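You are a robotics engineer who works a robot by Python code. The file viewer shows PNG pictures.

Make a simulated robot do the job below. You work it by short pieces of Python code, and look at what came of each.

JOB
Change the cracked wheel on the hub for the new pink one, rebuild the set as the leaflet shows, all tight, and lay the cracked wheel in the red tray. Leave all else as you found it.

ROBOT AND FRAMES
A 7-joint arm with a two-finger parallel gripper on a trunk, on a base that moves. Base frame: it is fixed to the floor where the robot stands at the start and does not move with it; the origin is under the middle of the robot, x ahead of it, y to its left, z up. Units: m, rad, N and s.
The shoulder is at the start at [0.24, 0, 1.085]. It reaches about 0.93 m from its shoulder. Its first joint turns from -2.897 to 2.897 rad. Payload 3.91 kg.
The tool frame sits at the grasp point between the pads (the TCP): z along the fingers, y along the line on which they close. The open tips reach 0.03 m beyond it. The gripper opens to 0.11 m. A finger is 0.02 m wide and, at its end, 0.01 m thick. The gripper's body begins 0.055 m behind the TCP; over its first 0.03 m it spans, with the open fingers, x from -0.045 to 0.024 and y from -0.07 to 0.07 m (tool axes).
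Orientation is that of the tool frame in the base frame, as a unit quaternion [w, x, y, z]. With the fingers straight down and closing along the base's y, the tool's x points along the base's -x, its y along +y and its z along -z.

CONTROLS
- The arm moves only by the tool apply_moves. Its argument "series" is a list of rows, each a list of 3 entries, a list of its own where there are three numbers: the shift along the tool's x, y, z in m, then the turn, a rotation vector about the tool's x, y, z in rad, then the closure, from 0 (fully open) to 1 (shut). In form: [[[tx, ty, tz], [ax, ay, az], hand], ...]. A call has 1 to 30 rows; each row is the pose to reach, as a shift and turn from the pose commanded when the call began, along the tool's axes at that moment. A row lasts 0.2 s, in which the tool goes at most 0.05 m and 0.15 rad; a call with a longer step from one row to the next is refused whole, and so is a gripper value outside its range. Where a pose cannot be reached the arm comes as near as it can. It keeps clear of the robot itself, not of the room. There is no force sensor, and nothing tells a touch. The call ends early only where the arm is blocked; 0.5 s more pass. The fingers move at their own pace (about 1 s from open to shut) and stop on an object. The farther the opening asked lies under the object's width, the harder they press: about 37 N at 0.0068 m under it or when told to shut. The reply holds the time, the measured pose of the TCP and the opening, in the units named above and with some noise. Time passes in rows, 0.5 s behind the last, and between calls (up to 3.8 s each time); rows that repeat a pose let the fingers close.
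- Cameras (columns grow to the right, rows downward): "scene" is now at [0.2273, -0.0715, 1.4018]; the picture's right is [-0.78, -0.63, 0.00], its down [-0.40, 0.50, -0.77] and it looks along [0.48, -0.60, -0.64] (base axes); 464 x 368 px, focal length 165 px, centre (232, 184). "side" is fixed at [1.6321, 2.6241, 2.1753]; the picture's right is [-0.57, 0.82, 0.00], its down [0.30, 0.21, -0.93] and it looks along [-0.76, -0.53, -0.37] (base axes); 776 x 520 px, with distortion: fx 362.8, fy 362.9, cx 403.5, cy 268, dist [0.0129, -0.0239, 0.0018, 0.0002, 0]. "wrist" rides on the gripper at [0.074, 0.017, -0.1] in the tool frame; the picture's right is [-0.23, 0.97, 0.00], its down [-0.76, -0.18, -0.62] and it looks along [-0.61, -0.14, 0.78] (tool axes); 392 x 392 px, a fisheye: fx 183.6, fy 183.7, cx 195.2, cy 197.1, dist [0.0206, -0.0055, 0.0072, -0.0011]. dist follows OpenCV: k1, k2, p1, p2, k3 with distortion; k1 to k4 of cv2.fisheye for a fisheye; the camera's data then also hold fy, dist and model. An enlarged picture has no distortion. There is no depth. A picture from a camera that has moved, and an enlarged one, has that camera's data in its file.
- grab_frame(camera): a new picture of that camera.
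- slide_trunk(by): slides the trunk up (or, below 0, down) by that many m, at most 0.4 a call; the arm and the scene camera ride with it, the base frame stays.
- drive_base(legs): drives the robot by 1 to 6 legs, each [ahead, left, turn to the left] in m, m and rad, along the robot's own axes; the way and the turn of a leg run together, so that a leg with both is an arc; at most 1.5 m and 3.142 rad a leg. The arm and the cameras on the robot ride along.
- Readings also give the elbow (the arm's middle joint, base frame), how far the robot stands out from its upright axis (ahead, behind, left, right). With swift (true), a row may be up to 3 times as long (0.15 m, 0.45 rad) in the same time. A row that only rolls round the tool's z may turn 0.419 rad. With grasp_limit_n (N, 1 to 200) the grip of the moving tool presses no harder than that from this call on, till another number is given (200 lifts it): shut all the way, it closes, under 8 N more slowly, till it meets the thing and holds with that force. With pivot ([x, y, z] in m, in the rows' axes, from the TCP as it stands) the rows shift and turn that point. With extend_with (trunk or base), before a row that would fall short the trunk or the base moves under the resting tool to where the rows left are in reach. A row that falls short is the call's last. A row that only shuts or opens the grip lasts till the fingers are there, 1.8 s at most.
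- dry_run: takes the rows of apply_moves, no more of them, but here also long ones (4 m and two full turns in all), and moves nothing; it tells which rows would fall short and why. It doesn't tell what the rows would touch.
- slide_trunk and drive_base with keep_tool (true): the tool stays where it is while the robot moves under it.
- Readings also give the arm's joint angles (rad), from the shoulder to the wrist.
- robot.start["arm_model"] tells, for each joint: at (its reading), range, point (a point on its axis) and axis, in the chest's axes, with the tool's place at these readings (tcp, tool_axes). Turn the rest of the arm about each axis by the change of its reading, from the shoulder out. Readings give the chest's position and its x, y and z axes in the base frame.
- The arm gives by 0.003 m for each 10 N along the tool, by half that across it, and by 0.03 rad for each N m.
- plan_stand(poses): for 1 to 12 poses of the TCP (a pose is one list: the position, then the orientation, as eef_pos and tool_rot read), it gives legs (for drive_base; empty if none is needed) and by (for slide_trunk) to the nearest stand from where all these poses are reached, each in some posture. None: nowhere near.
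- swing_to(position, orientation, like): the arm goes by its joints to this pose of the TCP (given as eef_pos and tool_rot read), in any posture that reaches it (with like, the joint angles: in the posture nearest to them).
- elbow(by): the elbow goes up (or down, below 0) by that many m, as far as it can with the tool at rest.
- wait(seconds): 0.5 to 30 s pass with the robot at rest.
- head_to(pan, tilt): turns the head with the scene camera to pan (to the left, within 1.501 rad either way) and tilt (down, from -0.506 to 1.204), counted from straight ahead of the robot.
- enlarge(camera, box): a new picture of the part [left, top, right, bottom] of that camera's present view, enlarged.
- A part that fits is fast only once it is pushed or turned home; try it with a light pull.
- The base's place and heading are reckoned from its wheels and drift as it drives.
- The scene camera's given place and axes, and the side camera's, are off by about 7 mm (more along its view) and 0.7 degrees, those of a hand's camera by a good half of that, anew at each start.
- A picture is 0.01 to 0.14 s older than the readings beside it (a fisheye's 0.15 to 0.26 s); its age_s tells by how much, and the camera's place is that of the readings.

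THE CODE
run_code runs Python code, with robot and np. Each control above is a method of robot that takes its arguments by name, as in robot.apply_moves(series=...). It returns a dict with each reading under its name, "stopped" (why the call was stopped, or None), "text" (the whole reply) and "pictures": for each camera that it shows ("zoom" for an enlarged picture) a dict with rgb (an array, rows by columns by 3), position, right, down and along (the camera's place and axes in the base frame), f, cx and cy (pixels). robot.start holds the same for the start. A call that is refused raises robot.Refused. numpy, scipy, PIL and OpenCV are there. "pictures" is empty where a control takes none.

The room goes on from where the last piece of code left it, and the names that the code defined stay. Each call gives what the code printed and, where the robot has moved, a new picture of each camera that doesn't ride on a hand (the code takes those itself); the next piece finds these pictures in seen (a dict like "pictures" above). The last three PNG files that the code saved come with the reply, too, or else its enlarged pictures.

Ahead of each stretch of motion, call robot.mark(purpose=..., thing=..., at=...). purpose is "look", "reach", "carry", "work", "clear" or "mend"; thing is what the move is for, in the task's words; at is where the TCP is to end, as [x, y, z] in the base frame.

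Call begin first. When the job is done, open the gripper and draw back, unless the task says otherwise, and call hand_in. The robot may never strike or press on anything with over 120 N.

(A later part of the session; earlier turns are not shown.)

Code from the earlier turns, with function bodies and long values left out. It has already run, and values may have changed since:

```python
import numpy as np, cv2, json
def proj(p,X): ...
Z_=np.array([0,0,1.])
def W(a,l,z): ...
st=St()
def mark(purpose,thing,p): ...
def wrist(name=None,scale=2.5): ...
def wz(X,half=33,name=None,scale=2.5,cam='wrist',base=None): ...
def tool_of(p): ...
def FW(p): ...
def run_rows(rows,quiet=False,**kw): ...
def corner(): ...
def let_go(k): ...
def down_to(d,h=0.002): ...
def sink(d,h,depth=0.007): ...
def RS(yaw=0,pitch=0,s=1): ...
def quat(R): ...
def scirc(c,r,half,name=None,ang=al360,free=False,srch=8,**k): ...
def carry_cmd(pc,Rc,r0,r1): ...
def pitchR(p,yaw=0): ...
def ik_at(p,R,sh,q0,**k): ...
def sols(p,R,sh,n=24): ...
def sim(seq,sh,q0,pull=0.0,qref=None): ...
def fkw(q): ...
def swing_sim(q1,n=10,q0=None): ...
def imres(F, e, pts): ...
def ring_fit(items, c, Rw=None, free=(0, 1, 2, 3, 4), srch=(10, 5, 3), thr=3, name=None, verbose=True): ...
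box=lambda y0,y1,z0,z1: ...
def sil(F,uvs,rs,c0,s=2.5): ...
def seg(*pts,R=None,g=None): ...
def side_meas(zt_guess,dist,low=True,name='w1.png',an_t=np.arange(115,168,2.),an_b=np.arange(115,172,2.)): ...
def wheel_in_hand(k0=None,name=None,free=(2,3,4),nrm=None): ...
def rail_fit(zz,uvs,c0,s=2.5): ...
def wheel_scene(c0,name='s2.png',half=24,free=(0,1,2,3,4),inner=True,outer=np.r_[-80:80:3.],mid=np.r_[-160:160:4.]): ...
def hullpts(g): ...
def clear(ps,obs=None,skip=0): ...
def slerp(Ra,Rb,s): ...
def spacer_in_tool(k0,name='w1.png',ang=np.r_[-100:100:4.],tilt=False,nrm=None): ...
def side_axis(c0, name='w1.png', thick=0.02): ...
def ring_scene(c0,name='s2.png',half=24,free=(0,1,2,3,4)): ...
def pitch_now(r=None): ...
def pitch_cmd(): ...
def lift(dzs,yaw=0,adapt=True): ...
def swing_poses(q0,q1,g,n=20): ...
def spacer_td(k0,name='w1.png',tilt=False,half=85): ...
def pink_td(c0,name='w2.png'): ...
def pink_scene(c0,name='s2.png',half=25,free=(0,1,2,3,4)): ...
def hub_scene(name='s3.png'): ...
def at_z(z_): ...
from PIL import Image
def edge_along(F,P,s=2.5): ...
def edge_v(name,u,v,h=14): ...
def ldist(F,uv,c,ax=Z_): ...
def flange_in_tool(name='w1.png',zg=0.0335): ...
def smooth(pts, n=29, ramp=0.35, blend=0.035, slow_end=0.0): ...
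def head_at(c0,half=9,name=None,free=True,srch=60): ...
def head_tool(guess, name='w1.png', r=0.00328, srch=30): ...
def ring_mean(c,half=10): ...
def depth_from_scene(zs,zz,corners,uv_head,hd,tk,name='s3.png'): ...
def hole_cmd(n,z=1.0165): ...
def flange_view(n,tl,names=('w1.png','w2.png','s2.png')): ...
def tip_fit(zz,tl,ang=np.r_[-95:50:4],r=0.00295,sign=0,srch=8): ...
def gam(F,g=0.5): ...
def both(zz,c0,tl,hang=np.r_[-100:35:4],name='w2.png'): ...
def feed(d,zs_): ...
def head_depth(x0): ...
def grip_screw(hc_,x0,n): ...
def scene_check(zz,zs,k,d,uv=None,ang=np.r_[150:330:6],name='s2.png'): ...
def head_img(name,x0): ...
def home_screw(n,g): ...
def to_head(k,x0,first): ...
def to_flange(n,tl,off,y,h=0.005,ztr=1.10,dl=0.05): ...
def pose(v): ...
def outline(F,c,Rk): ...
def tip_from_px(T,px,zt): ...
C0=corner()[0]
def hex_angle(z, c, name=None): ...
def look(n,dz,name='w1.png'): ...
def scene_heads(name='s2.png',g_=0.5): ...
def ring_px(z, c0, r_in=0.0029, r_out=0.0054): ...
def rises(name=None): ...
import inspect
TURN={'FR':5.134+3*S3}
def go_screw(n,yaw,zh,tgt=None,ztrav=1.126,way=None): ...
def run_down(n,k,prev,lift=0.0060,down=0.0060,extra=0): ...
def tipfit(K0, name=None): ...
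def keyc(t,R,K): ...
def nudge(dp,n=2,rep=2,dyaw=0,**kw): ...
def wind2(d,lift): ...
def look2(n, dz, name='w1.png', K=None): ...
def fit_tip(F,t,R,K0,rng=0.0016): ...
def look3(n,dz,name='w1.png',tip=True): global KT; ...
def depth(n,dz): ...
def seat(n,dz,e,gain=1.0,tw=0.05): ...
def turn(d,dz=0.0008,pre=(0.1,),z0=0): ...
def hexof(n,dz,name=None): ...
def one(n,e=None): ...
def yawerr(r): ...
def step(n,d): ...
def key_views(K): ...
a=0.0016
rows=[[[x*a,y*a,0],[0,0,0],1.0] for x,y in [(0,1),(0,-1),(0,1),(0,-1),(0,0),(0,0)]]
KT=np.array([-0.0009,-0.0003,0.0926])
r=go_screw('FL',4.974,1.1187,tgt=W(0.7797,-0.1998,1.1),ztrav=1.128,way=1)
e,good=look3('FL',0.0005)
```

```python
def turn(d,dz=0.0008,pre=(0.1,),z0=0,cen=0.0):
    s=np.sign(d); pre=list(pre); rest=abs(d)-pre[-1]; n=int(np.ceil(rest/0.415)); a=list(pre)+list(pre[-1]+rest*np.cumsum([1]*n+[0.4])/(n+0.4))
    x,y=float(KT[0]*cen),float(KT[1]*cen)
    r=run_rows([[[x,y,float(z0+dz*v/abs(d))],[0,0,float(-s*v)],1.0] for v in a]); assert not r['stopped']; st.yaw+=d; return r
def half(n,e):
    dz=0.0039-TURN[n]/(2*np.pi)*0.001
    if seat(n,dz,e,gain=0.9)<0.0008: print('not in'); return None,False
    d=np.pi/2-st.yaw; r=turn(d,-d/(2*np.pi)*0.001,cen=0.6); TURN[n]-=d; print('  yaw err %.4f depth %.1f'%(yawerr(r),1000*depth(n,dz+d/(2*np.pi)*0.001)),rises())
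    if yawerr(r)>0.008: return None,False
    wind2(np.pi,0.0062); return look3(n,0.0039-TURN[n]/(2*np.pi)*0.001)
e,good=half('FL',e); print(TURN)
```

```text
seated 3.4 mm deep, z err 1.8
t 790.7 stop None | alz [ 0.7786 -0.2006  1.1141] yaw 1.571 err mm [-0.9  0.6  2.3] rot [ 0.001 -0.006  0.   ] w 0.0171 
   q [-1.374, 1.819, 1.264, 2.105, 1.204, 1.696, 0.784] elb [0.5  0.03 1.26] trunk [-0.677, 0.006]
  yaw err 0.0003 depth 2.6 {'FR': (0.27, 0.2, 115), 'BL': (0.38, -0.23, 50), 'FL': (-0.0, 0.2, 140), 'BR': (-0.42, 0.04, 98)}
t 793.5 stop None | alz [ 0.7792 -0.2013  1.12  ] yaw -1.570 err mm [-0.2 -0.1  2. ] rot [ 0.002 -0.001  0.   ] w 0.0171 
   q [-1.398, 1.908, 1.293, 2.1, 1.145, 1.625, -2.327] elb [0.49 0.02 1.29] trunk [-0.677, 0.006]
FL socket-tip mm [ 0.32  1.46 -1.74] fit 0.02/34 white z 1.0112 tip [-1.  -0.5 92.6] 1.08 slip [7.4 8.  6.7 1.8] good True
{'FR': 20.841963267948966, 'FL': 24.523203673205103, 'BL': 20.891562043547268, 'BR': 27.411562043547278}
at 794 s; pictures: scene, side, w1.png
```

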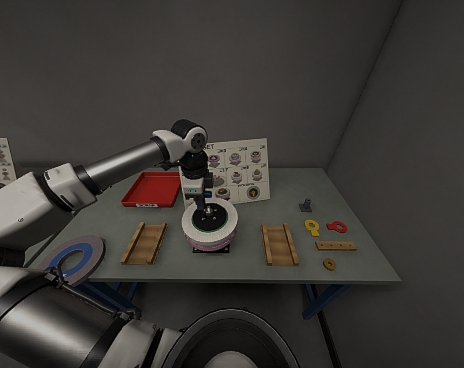

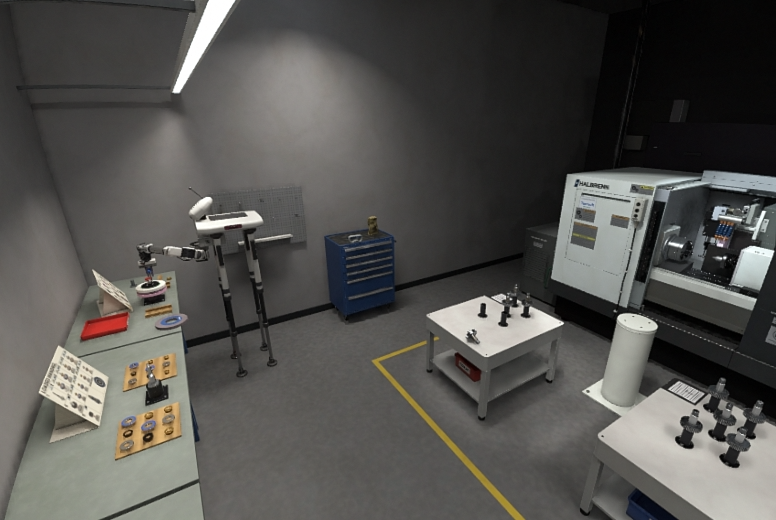

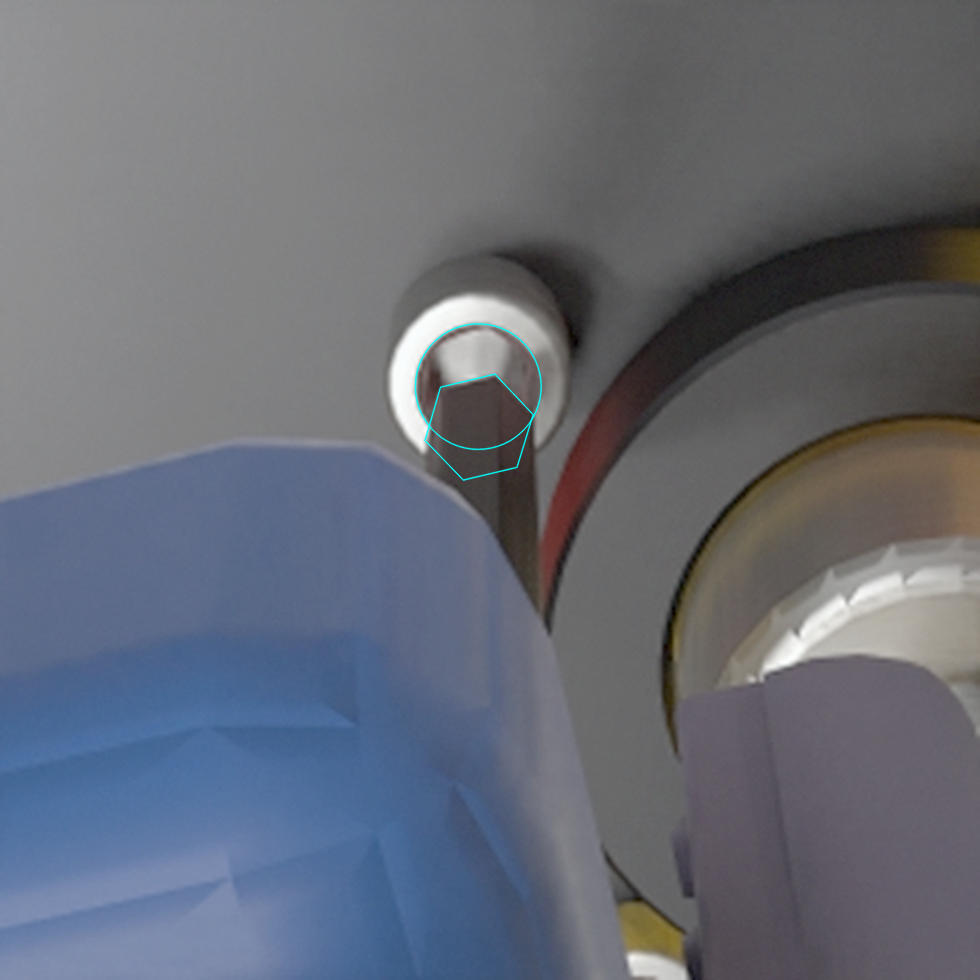

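```python
def finish(n,e,upto=25.9):
    dz=max(-0.0001,0.0039-TURN[n]/(2*np.pi)*0.001)
    if seat(n,dz,e,gain=0.9)<0.0008: print('not in'); return False
    d=upto-TURN[n]; r=turn(-d,0.0002,z0=0.0008,cen=0.6); TURN[n]+=d; ye=yawerr(r); print('  turned %.2f err %.4f depth %.1f'%(TURN[n],ye,1000*depth(n,-0.0002)))
    k=0
    while ye<0.008 and st.yaw>0.6:
        r,ye,wd=step(n,0.3)
    if ye<0.008: print('no binding yet'); return False
    for d in [0.3,0.28,0.25]:
        r,ye,wd=step(n,d)
        if ye>0.03 or wd>0.0175: break
    print(rises('s1.png')); return True
ok=finish('FL',e)
```

```text
seated 2.3 mm deep, z err 1.1
t 796.5 stop None | alz [ 0.7787 -0.1995  1.1142] yaw -2.945 err mm [-0.8  1.   3.4] rot [-0.001 -0.002  0.003] w 0.0171 
   q [-1.372, 1.813, 1.26, 2.101, 1.203, 1.702, -0.984] elb [0.5  0.03 1.26] trunk [-0.677, 0.006]
  turned 25.90 err 0.0027 depth 2.9
  turned 26.20 yaw 3.04 err 0.0097 w 0.0171 [5.7 6.2 6.1 2.3]
  turned 26.50 yaw 2.74 err 0.0057 w 0.0171 [6.8 6.8 6.1 1.2]
  turned 26.78 yaw 2.46 err 0.0117 w 0.0171 [ 7.2  6.8  5.8 -1.2]
  turned 27.03 yaw 2.21 err 0.0108 w 0.0171 [ 6.3  6.5  4.7 -0.9]
{'FR': (0.24, 0.1, 121), 'BL': (0.51, 0.0, 34), 'FL': (-0.0, 0.11, 145), 'BR': (-0.36, -0.08, 94)}
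at 799 s; pictures: scene, side, s1.png
```

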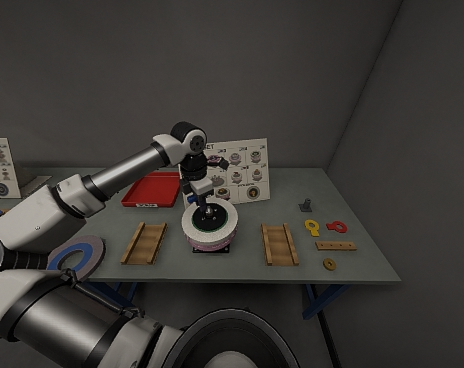

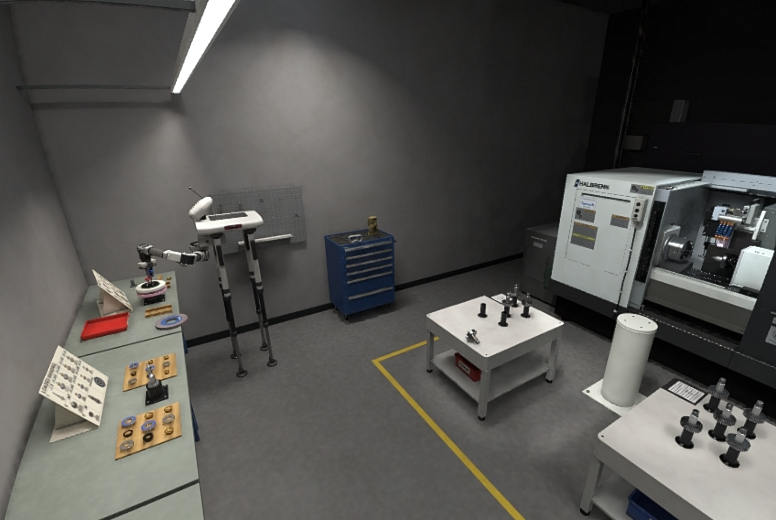

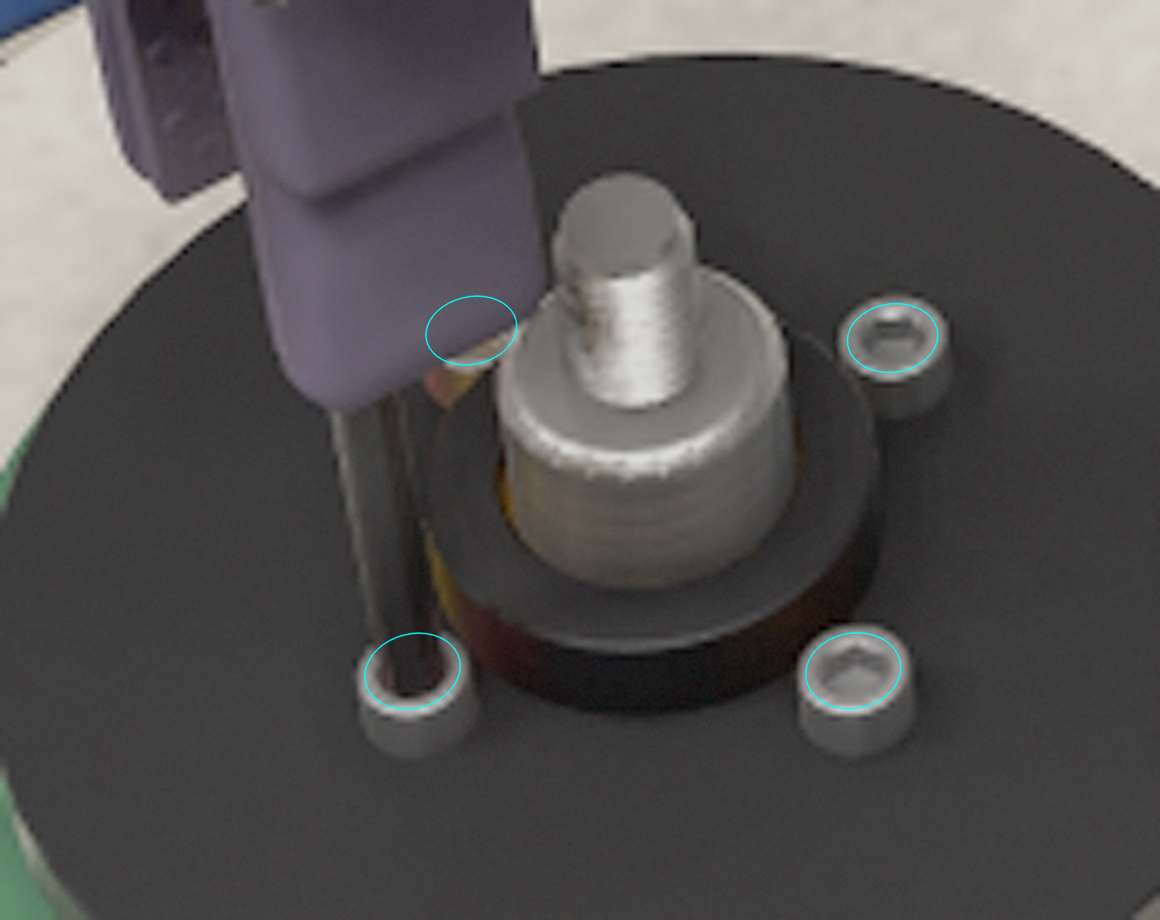

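```python
for i in range(6):
    r,ye,wd=step('FL',0.2)
    if ye>0.019 or wd>0.0175: break
print(rises('s1.png'))
```

```text
turned 27.23 yaw 2.01 err 0.0123 w 0.0171 [6.8 7.  5.5 1.2]
  turned 27.43 yaw 1.81 err 0.0170 w 0.0171 [6.3 5.5 4.9 2.8]
  turned 27.63 yaw 1.61 err 0.0160 w 0.0172 [6.6 6.2 5.6 3.2]
  turned 27.83 yaw 1.41 err 0.0200 w 0.0172 [6.5 6.  5.2 2.8]
{'FR': (0.34, 0.21, 114), 'BL': (0.57, -0.0, 76), 'FL': (-0.0, 0.18, 144), 'BR': (-0.33, 0.03, 94)}
at 802 s; pictures: scene, side, s1.png
```

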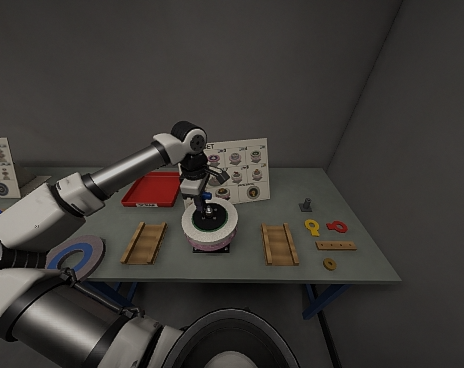

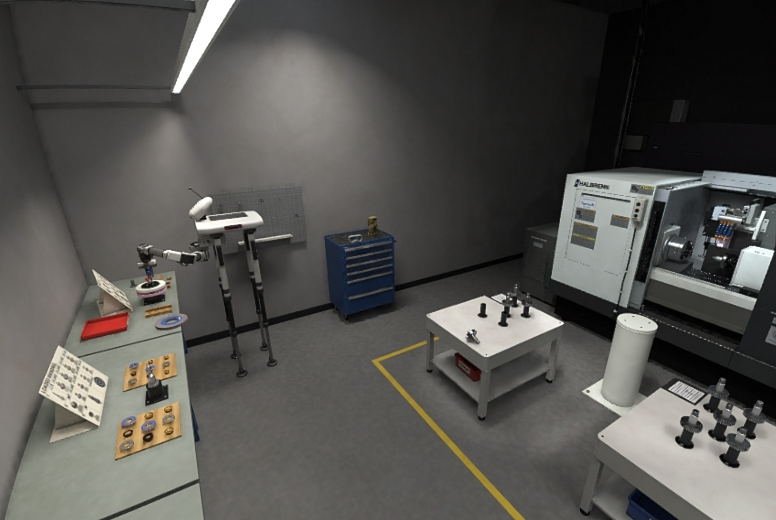

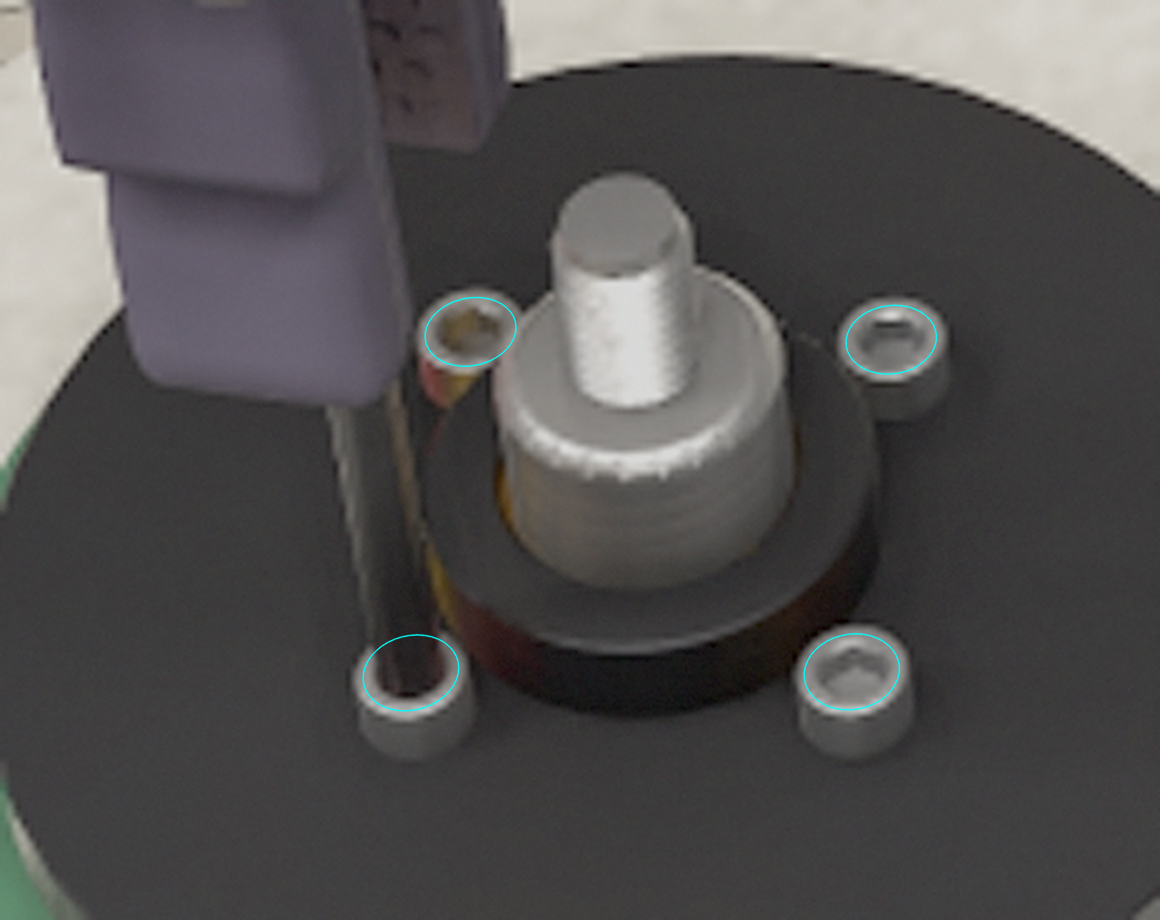

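```python
src=inspect.getsource(ring_px).replace("np.array(best[1:])*1e3,method='Nelder-Mead',options=dict(","np.array(best[1:])*1e3,method='Nelder-Mead',options=dict(initial_simplex=np.array(best[1:])*1e3+np.array([[0,0],[0.2,0],[0,0.2]]),")
exec(src)
for i in range(3): print(rises())
w=wrist(); t,R=tool_of(w); c=t+R@KT+Z_*0.0025
def sock_pic(name):
    w=wrist(); t,R=tool_of(w); c=t+R@KT+Z_*0.0025; ims=[]
    for i in range(5):
        z=wz(c,8); ims.append(FW(z)['rgb'].astype(float))
    F=FW(z); m=np.mean(ims,0).mean(2); u,v=proj(F,c)[0].astype(int); crop=m[v-48:v+48,u-48:u+48]
    out=np.clip((crop-np.percentile(crop,1))/40,0,1)**0.8*255
    Image.fromarray(out.astype(np.uint8)).resize((768,768),Image.BICUBIC).save(name)
sock_pic('w1.png')
```

```text
{'FR': (0.34, 0.21, 115), 'BL': (0.58, -0.0, 76), 'FL': (0.04, 0.17, 144), 'BR': (-0.34, 0.03, 94)}
{'FR': (0.34, 0.21, 114), 'BL': (0.59, -0.0, 76), 'FL': (0.04, 0.17, 144), 'BR': (-0.34, 0.03, 94)}
{'FR': (0.34, 0.21, 114), 'BL': (0.57, 0.0, 76), 'FL': (0.05, 0.17, 144), 'BR': (-0.34, 0.03, 94)}
at 802 s; pictures: w1.png
```

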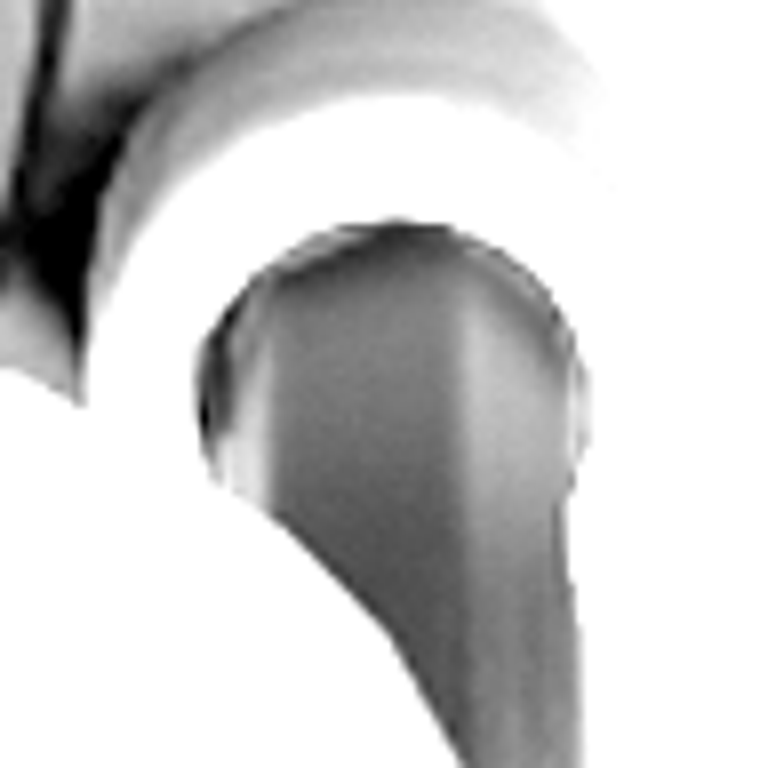

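```python
def ease_out(n):
    zs=[0.001,0.0025,0.0042,0.006,0.008,0.008]; ys=[0.1,0.2,0.27,0.29,0.29,0.29]
    r=run_rows([[[0,0,-z],[0,0,-y],1.0] for z,y in zip(zs,ys)]); st.yaw+=ys[-1]
    dp=depth(n,-0.0002); print('  depth %.1f'%(dp*1000),(corner()[0]-C0).round(1)); return dp<-0.0015
ok=ease_out('FL')
e,good=look3('FL',-0.0002); print(rises('s1.png'))
```

```text
t 802.9 stop None | alz [ 0.7784 -0.2015  1.1198] yaw 1.694 err mm [-1.  -1.   1.3] rot [-0.003 -0.001 -0.001] w 0.0171 
   q [-1.377, 1.841, 1.258, 2.094, 1.178, 1.689, 0.667] elb [0.51 0.03 1.27] trunk [-0.677, 0.006]
  depth -2.0 [5.2 5.2 6.1 5.7]
FL socket-tip mm [-0.01  2.24 -2.02] fit 0.02/22 white z 1.0113 tip [-0.9 -0.4 92.6] 1.18 slip [5.2 5.2 6.2 5.8] good False
{'FR': (0.42, 0.2, 117), 'BL': (0.63, 0.14, 54), 'FL': (-0.08, 0.15, 113), 'BR': (-0.26, 0.01, 93)}
at 803 s; pictures: scene, side, w1.png, s1.png
```

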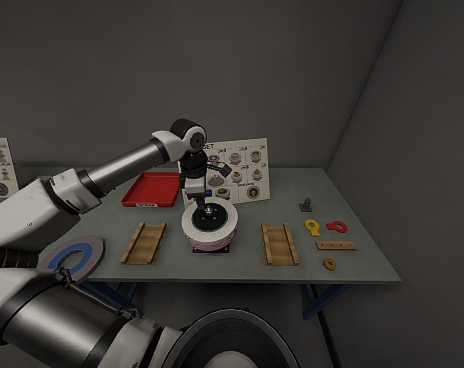

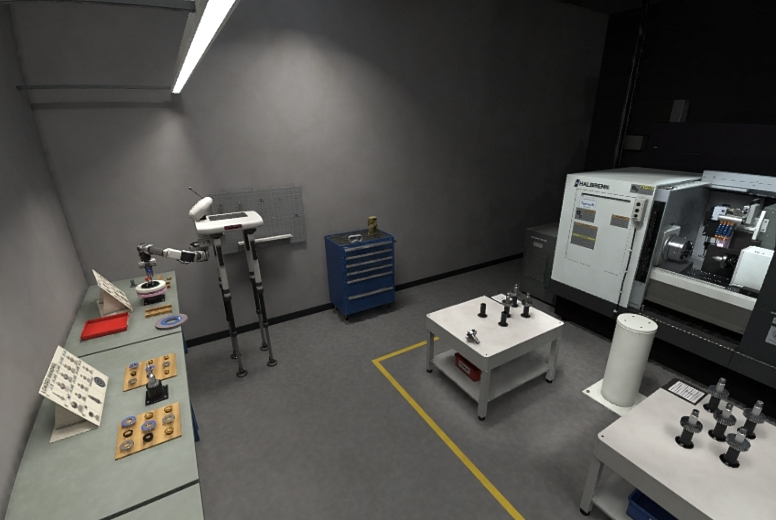

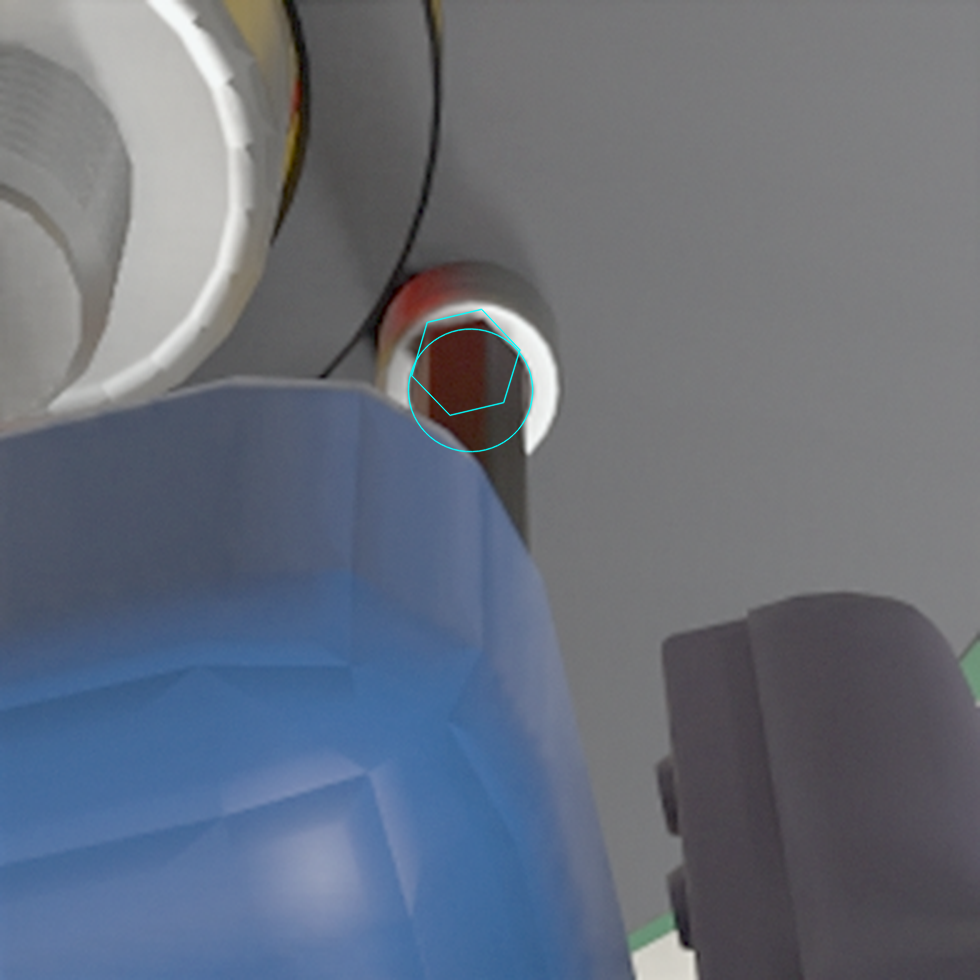

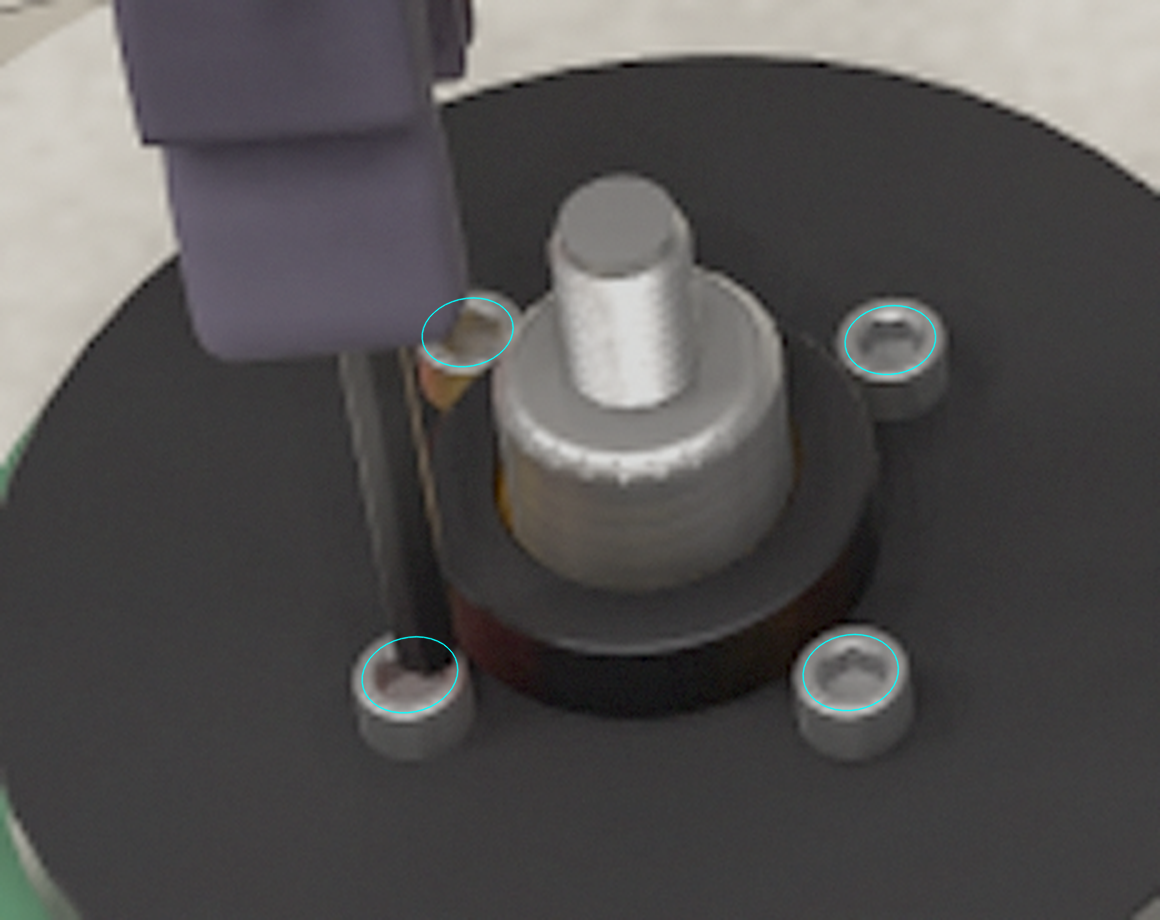

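```python
mark('work','socket screw',W(0.7797,-0.2381,1.1125))
r=go_screw('FR',4.67,1.1190,tgt=W(0.7797,-0.2381,1.1),ztrav=1.128)
e,good=look3('FR',0.0006); print(rises('s1.png'))
if good and np.linalg.norm(e[:2])<0.002:
    import shutil; shutil.copy('w1.png','w0.png')
    e,good=half('FR',e); print(TURN)
```

```text
t 806.2 stop None | alz [ 0.7787 -0.2389  1.1209] yaw -1.611 err mm [-1.  -0.8  1.9] rot [-0.002  0.001  0.002] w 0.0171 
   q [-1.33, 1.948, 1.297, 2.117, 1.107, 1.592, -2.372] elb [0.52 0.01 1.3 ] trunk [-0.677, 0.006]
FR socket-tip mm [ 0.66  0.27 -3.99] fit 0.01/34 white z 1.0090 tip [-1.2 -0.3 92.6] 1.13 slip [6.7 7.  6.9 2.8] good True
{'FR': (0.32, 0.2, 107), 'BL': (0.66, 0.06, 72), 'FL': (-0.08, 0.23, 101), 'BR': (-0.23, 0.08, 47)}
  seated 2.0 mm deep, z err 2.0
t 810.0 stop None | alz [ 0.7794 -0.2377  1.114 ] yaw 1.568 err mm [-0.7  0.9  2.1] rot [-0.002  0.001 -0.002] w 0.0171 
   q [-1.278, 1.782, 1.234, 2.126, 1.21, 1.735, 0.663] elb [0.54 0.02 1.25] trunk [-0.677, 0.006]
  yaw err -0.0024 depth 3.0 {'FR': (-0.09, 0.22, 117), 'BL': (0.62, 0.09, 69), 'FL': (-0.12, 0.24, 100), 'BR': (-0.54, 0.3, 26)}
t 812.9 stop None | alz [ 0.7809 -0.2383  1.1195] yaw -1.569 err mm [0.9 0.2 1.4] rot [-0.003  0.002  0.002] w 0.0171 
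   q [-1.323, 1.932, 1.299, 2.119, 1.122, 1.599, -2.421] elb [0.52 0.01 1.3 ] trunk [-0.677, 0.006]
FR socket-tip mm [-0.13  0.9  -3.21] fit 0.02/34 white z 1.0080 tip [-1.2 -0.4 92.6] 1.14 slip [7.  7.8 6.9 2.8] good True
{'FR': 23.94116694115407, 'FL': 27.83, 'BL': 20.891562043547268, 'BR': 27.411562043547278}
at 813 s; pictures: scene, side, s1.png, w0.png, w1.png
```

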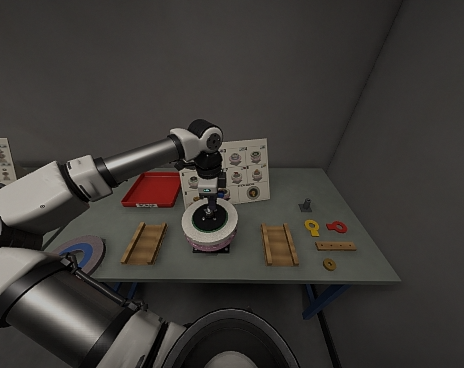

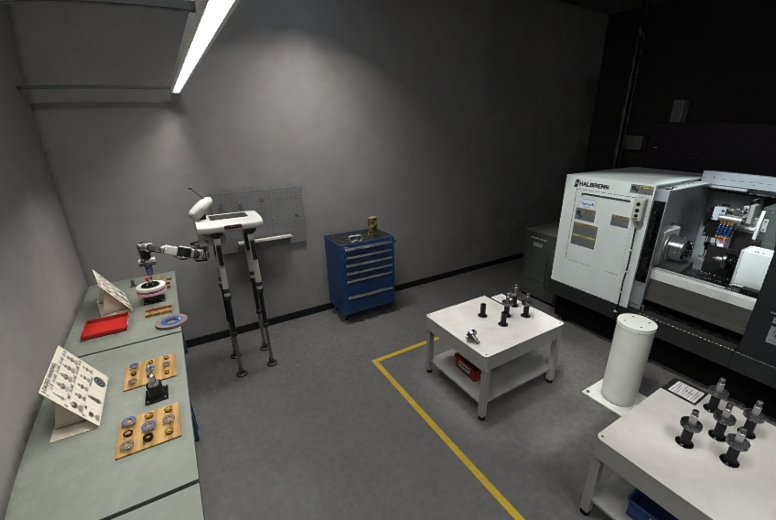

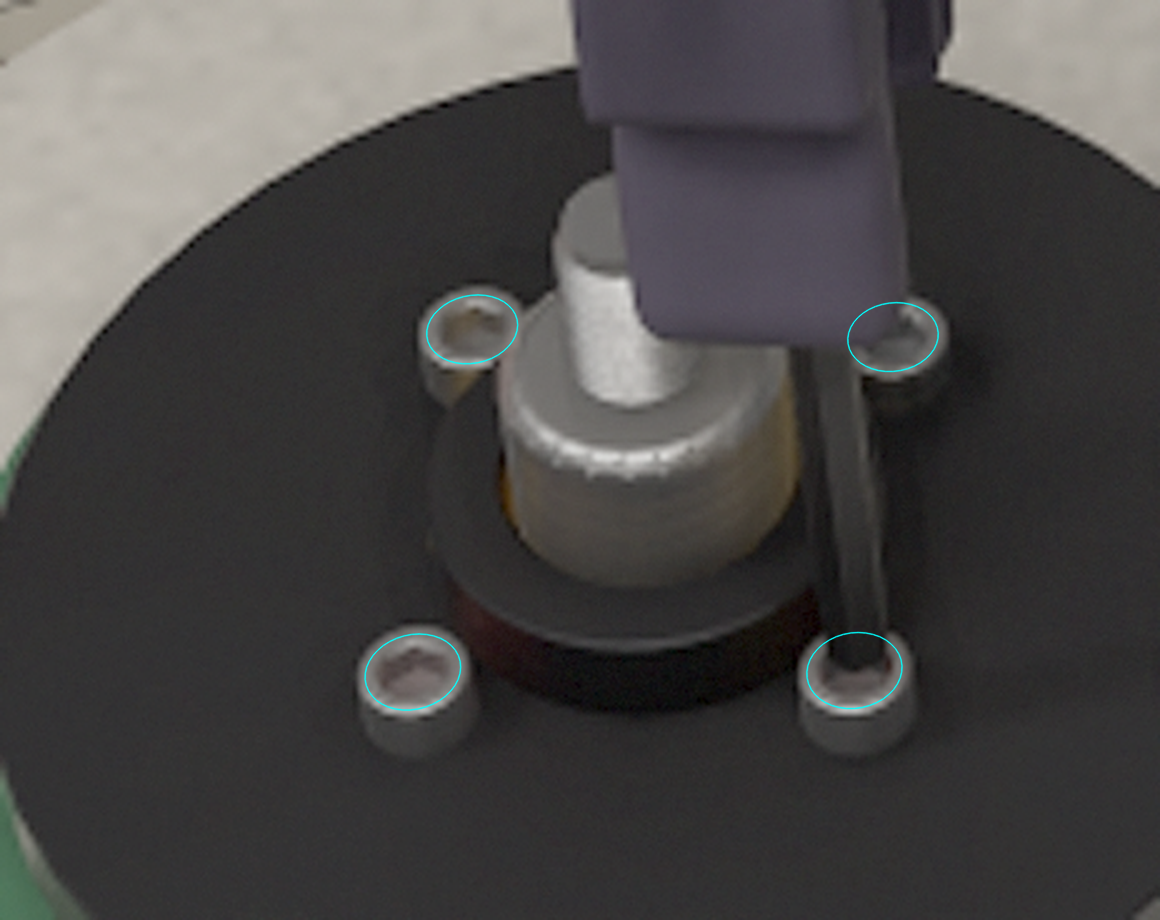

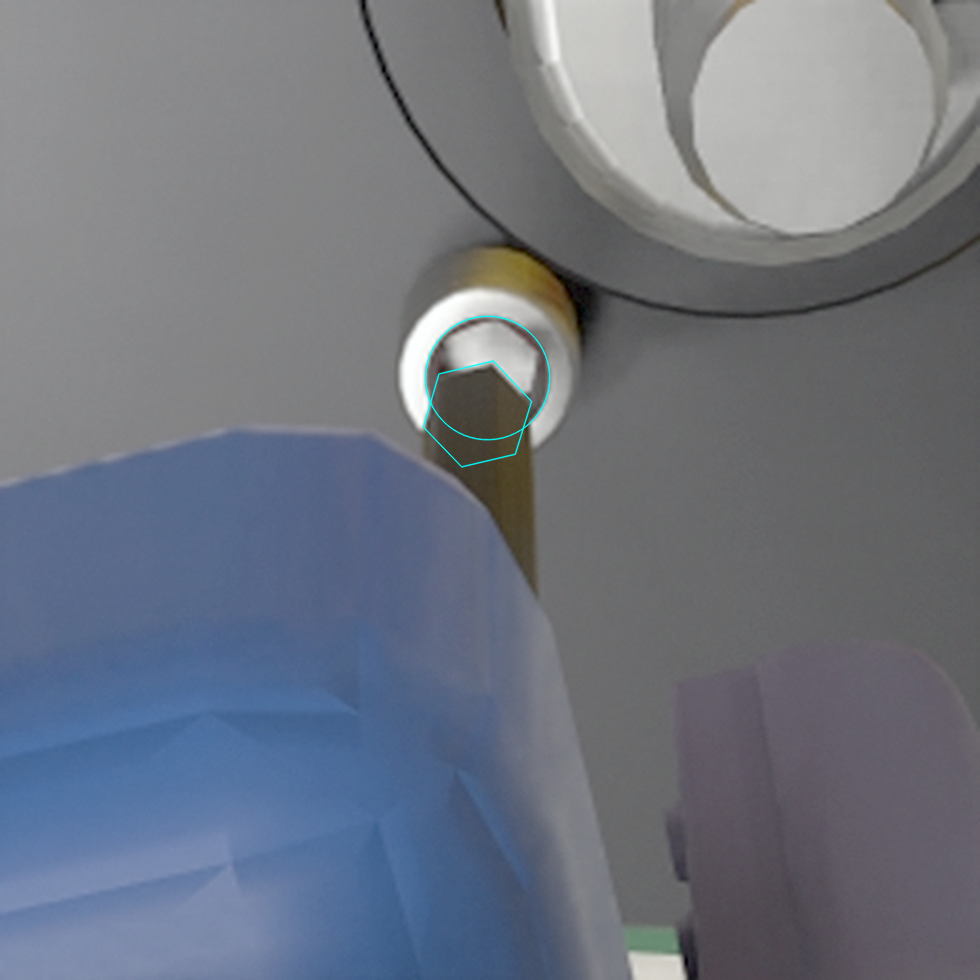

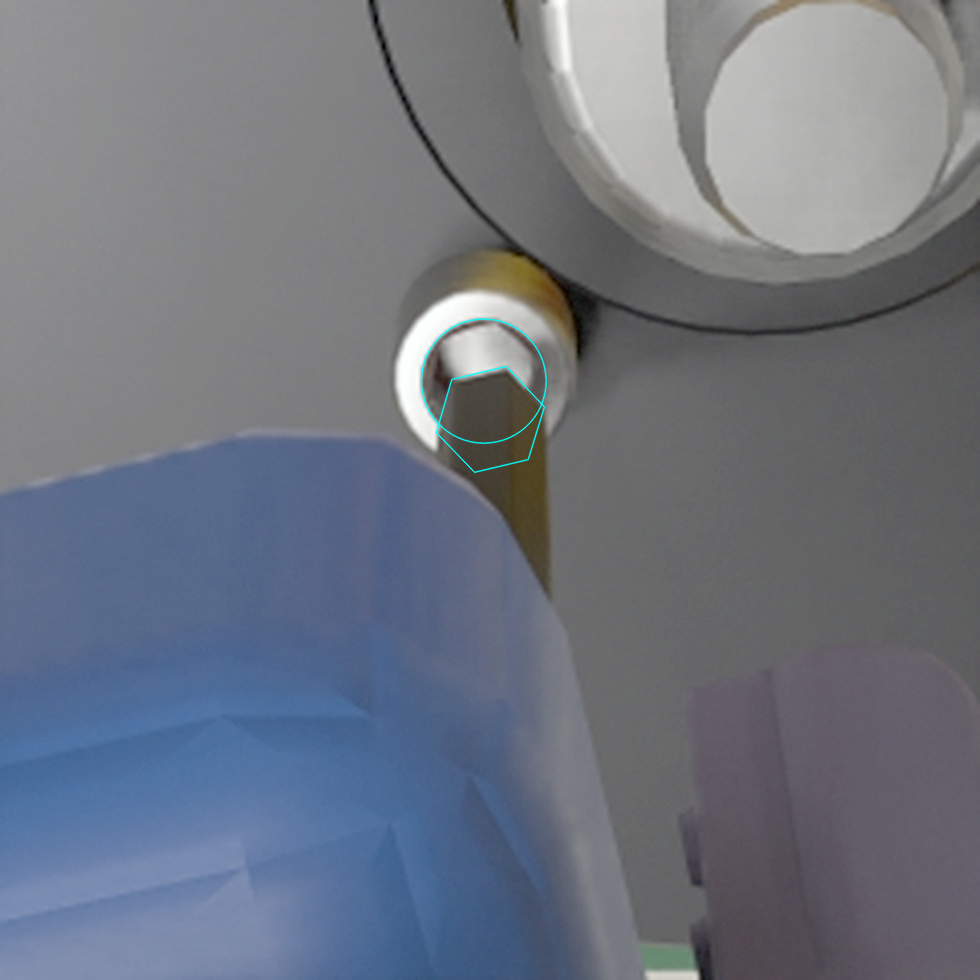

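```python
def finish(n,e,upto=26.2):
    dz=max(-0.0001,0.0039-TURN[n]/(2*np.pi)*0.001)
    if seat(n,dz,e,gain=0.9)<0.0008: print('not in'); return False
    d=upto-TURN[n]; r=turn(-d,0.0002,z0=0.0008,cen=0.6); TURN[n]+=d; ye=yawerr(r); print('  turned %.2f err %.4f depth %.1f'%(TURN[n],ye,1000*depth(n,-0.0002)))
    hist=[ye]
    while st.yaw>-0.3 and TURN[n]<28.4:
        r,ye,wd=step(n,0.38 if max(hist[-2:])<0.013 else 0.24); hist.append(ye)
        if ye>0.026 or wd>0.0175 or (ye>0.018 and hist[-2]>0.014): print(rises('s1.png')); return True
    print('not firm yet',rises('s1.png')); return False
ok=finish('FR',e)
if ok: sock_pic('w2.png'); ok=ease_out('FR')
```

```text
seated 2.6 mm deep, z err 4.1
t 816.3 stop None | alz [ 0.7791 -0.2379  1.1143] yaw 2.456 err mm [-0.6  0.6  3.4] rot [-0.001 -0.006  0.002] w 0.0171 
   q [-1.279, 1.775, 1.232, 2.133, 1.218, 1.735, -0.229] elb [0.53 0.02 1.25] trunk [-0.677, 0.006]
  turned 26.20 err 0.0021 depth 2.4
  turned 26.58 yaw 2.07 err 0.0066 w 0.0171 [7.9 5.5 2.6 1.6]
  turned 26.96 yaw 1.69 err 0.0124 w 0.0171 [-0.8  4.5  5.4  6.2]
  turned 27.34 yaw 1.31 err 0.0118 w 0.0171 [4.7 5.5 5.6 5.8]
  turned 27.72 yaw 0.93 err 0.0122 w 0.0172 [5.6 5.2 5.1 3.9]
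  turned 28.10 yaw 0.55 err 0.0137 w 0.0172 [6.  5.8 4.8 3.2]
  turned 28.34 yaw 0.31 err 0.0174 w 0.0172 [6.4 5.8 4.3 1.6]
  turned 28.58 yaw 0.07 err 0.0264 w 0.0180 [ 10.3   5.2  -3.7 -13.1]
{'FR': (-0.32, 0.15, 138), 'BL': (0.59, 0.02, 81), 'FL': (-0.32, 0.18, 115), 'BR': (-0.24, -0.11, 69)}
t 822.1 stop None | alz [ 0.7792 -0.2381  1.1142] yaw 0.365 err mm [-0.5  0.4 -4.3] rot [-0.002 -0.001  0.001] w 0.0174 
   q [-1.304, 1.843, 1.265, 2.131, 1.176, 1.669, 1.894] elb [0.53 0.02 1.27] trunk [-0.677, 0.006]
  depth 3.0 [4.1 4.5 5.7 5.7]
at 822 s; pictures: scene, side, s1.png, w2.png
```

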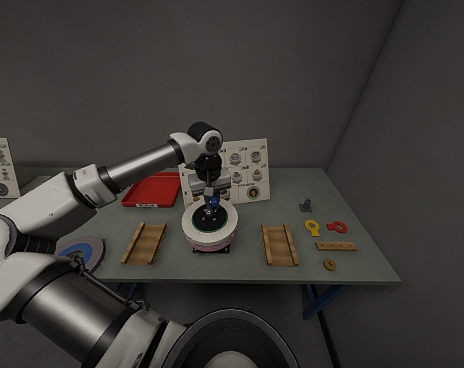

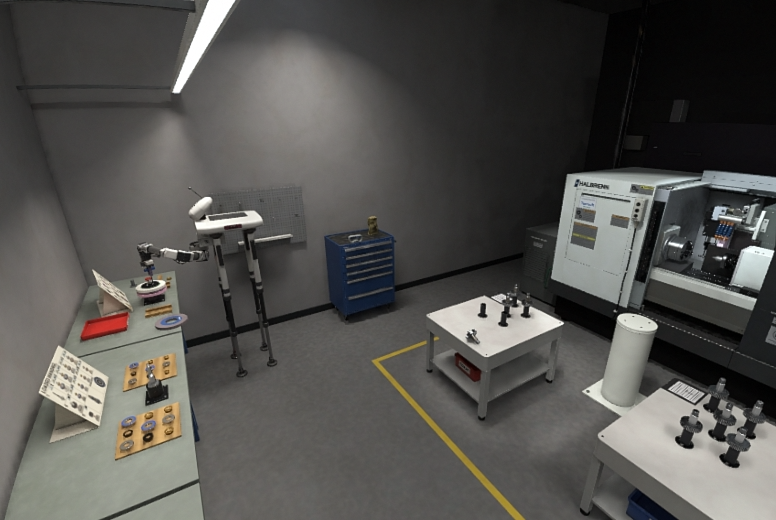

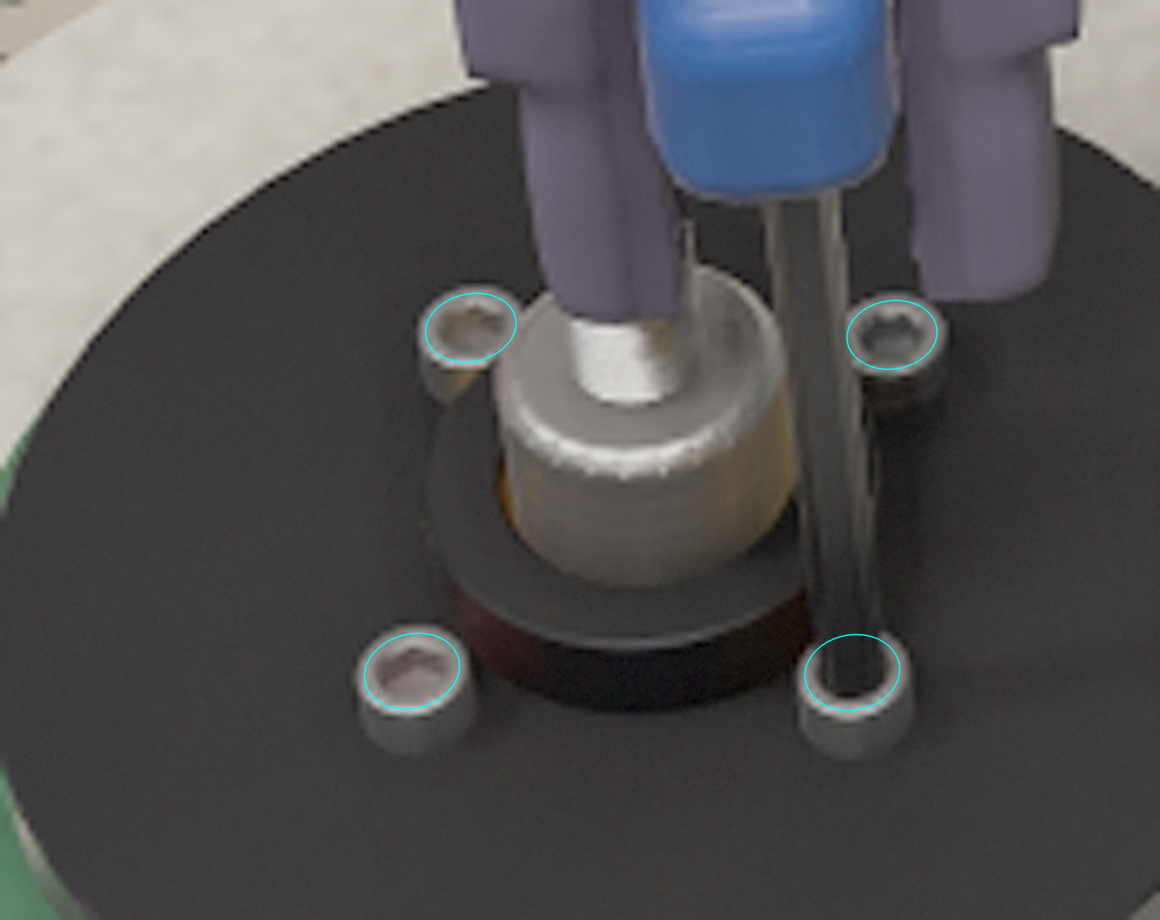

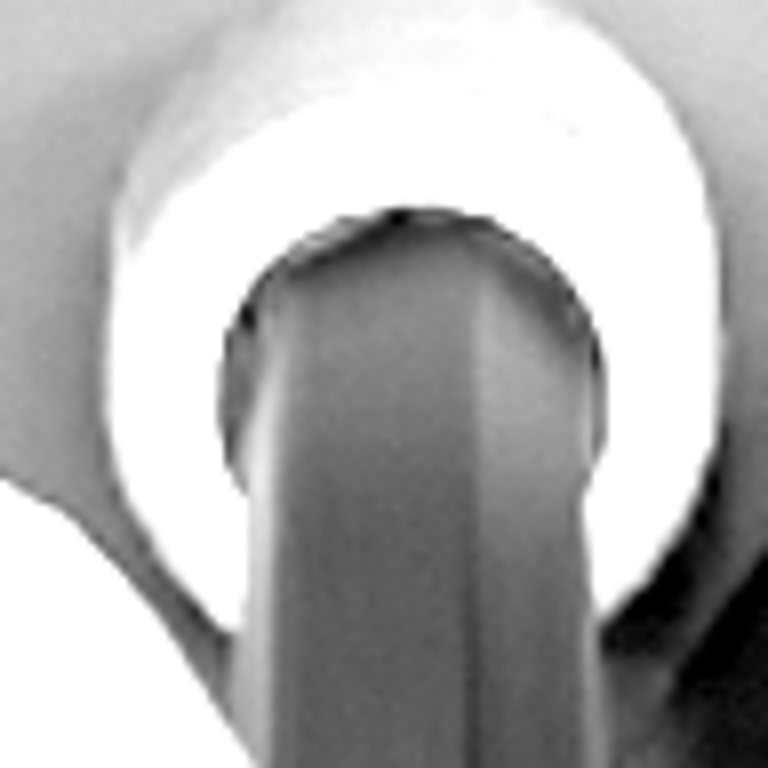

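```python
def free(n,k=4):
    for i in range(k):
        r=run_rows([[[0,0,0],[0,0,-0.06],1.0]],quiet=True); st.yaw+=0.06
        ze=(r['eef_pos'][2]-st.p[2])*1000; dp=depth(n,-0.0002)
        print('yaw %.3f err %.4f z err %.1f w %.4f'%(st.yaw,yawerr(r),ze,r['gripper_width']),(corner()[0]-C0).round(1),'depth %.1f'%(1000*dp))
        if ze>-1.0: return True
    return False
ok=free('FR')
key_views(KT)
```

```text
yaw 0.424 err 0.0014 z err -4.2 w 0.0173 [3.8 4.  5.5 5.5] depth 2.9
yaw 0.484 err -0.0045 z err 4.2 w 0.0173 [3.9 3.8 5.6 5.5] depth -4.2
off [ 0.0017 -0.0008 -0.0022] white 1.0109201386531381
at 824 s; pictures: scene, side, w1.png, s1.png
```

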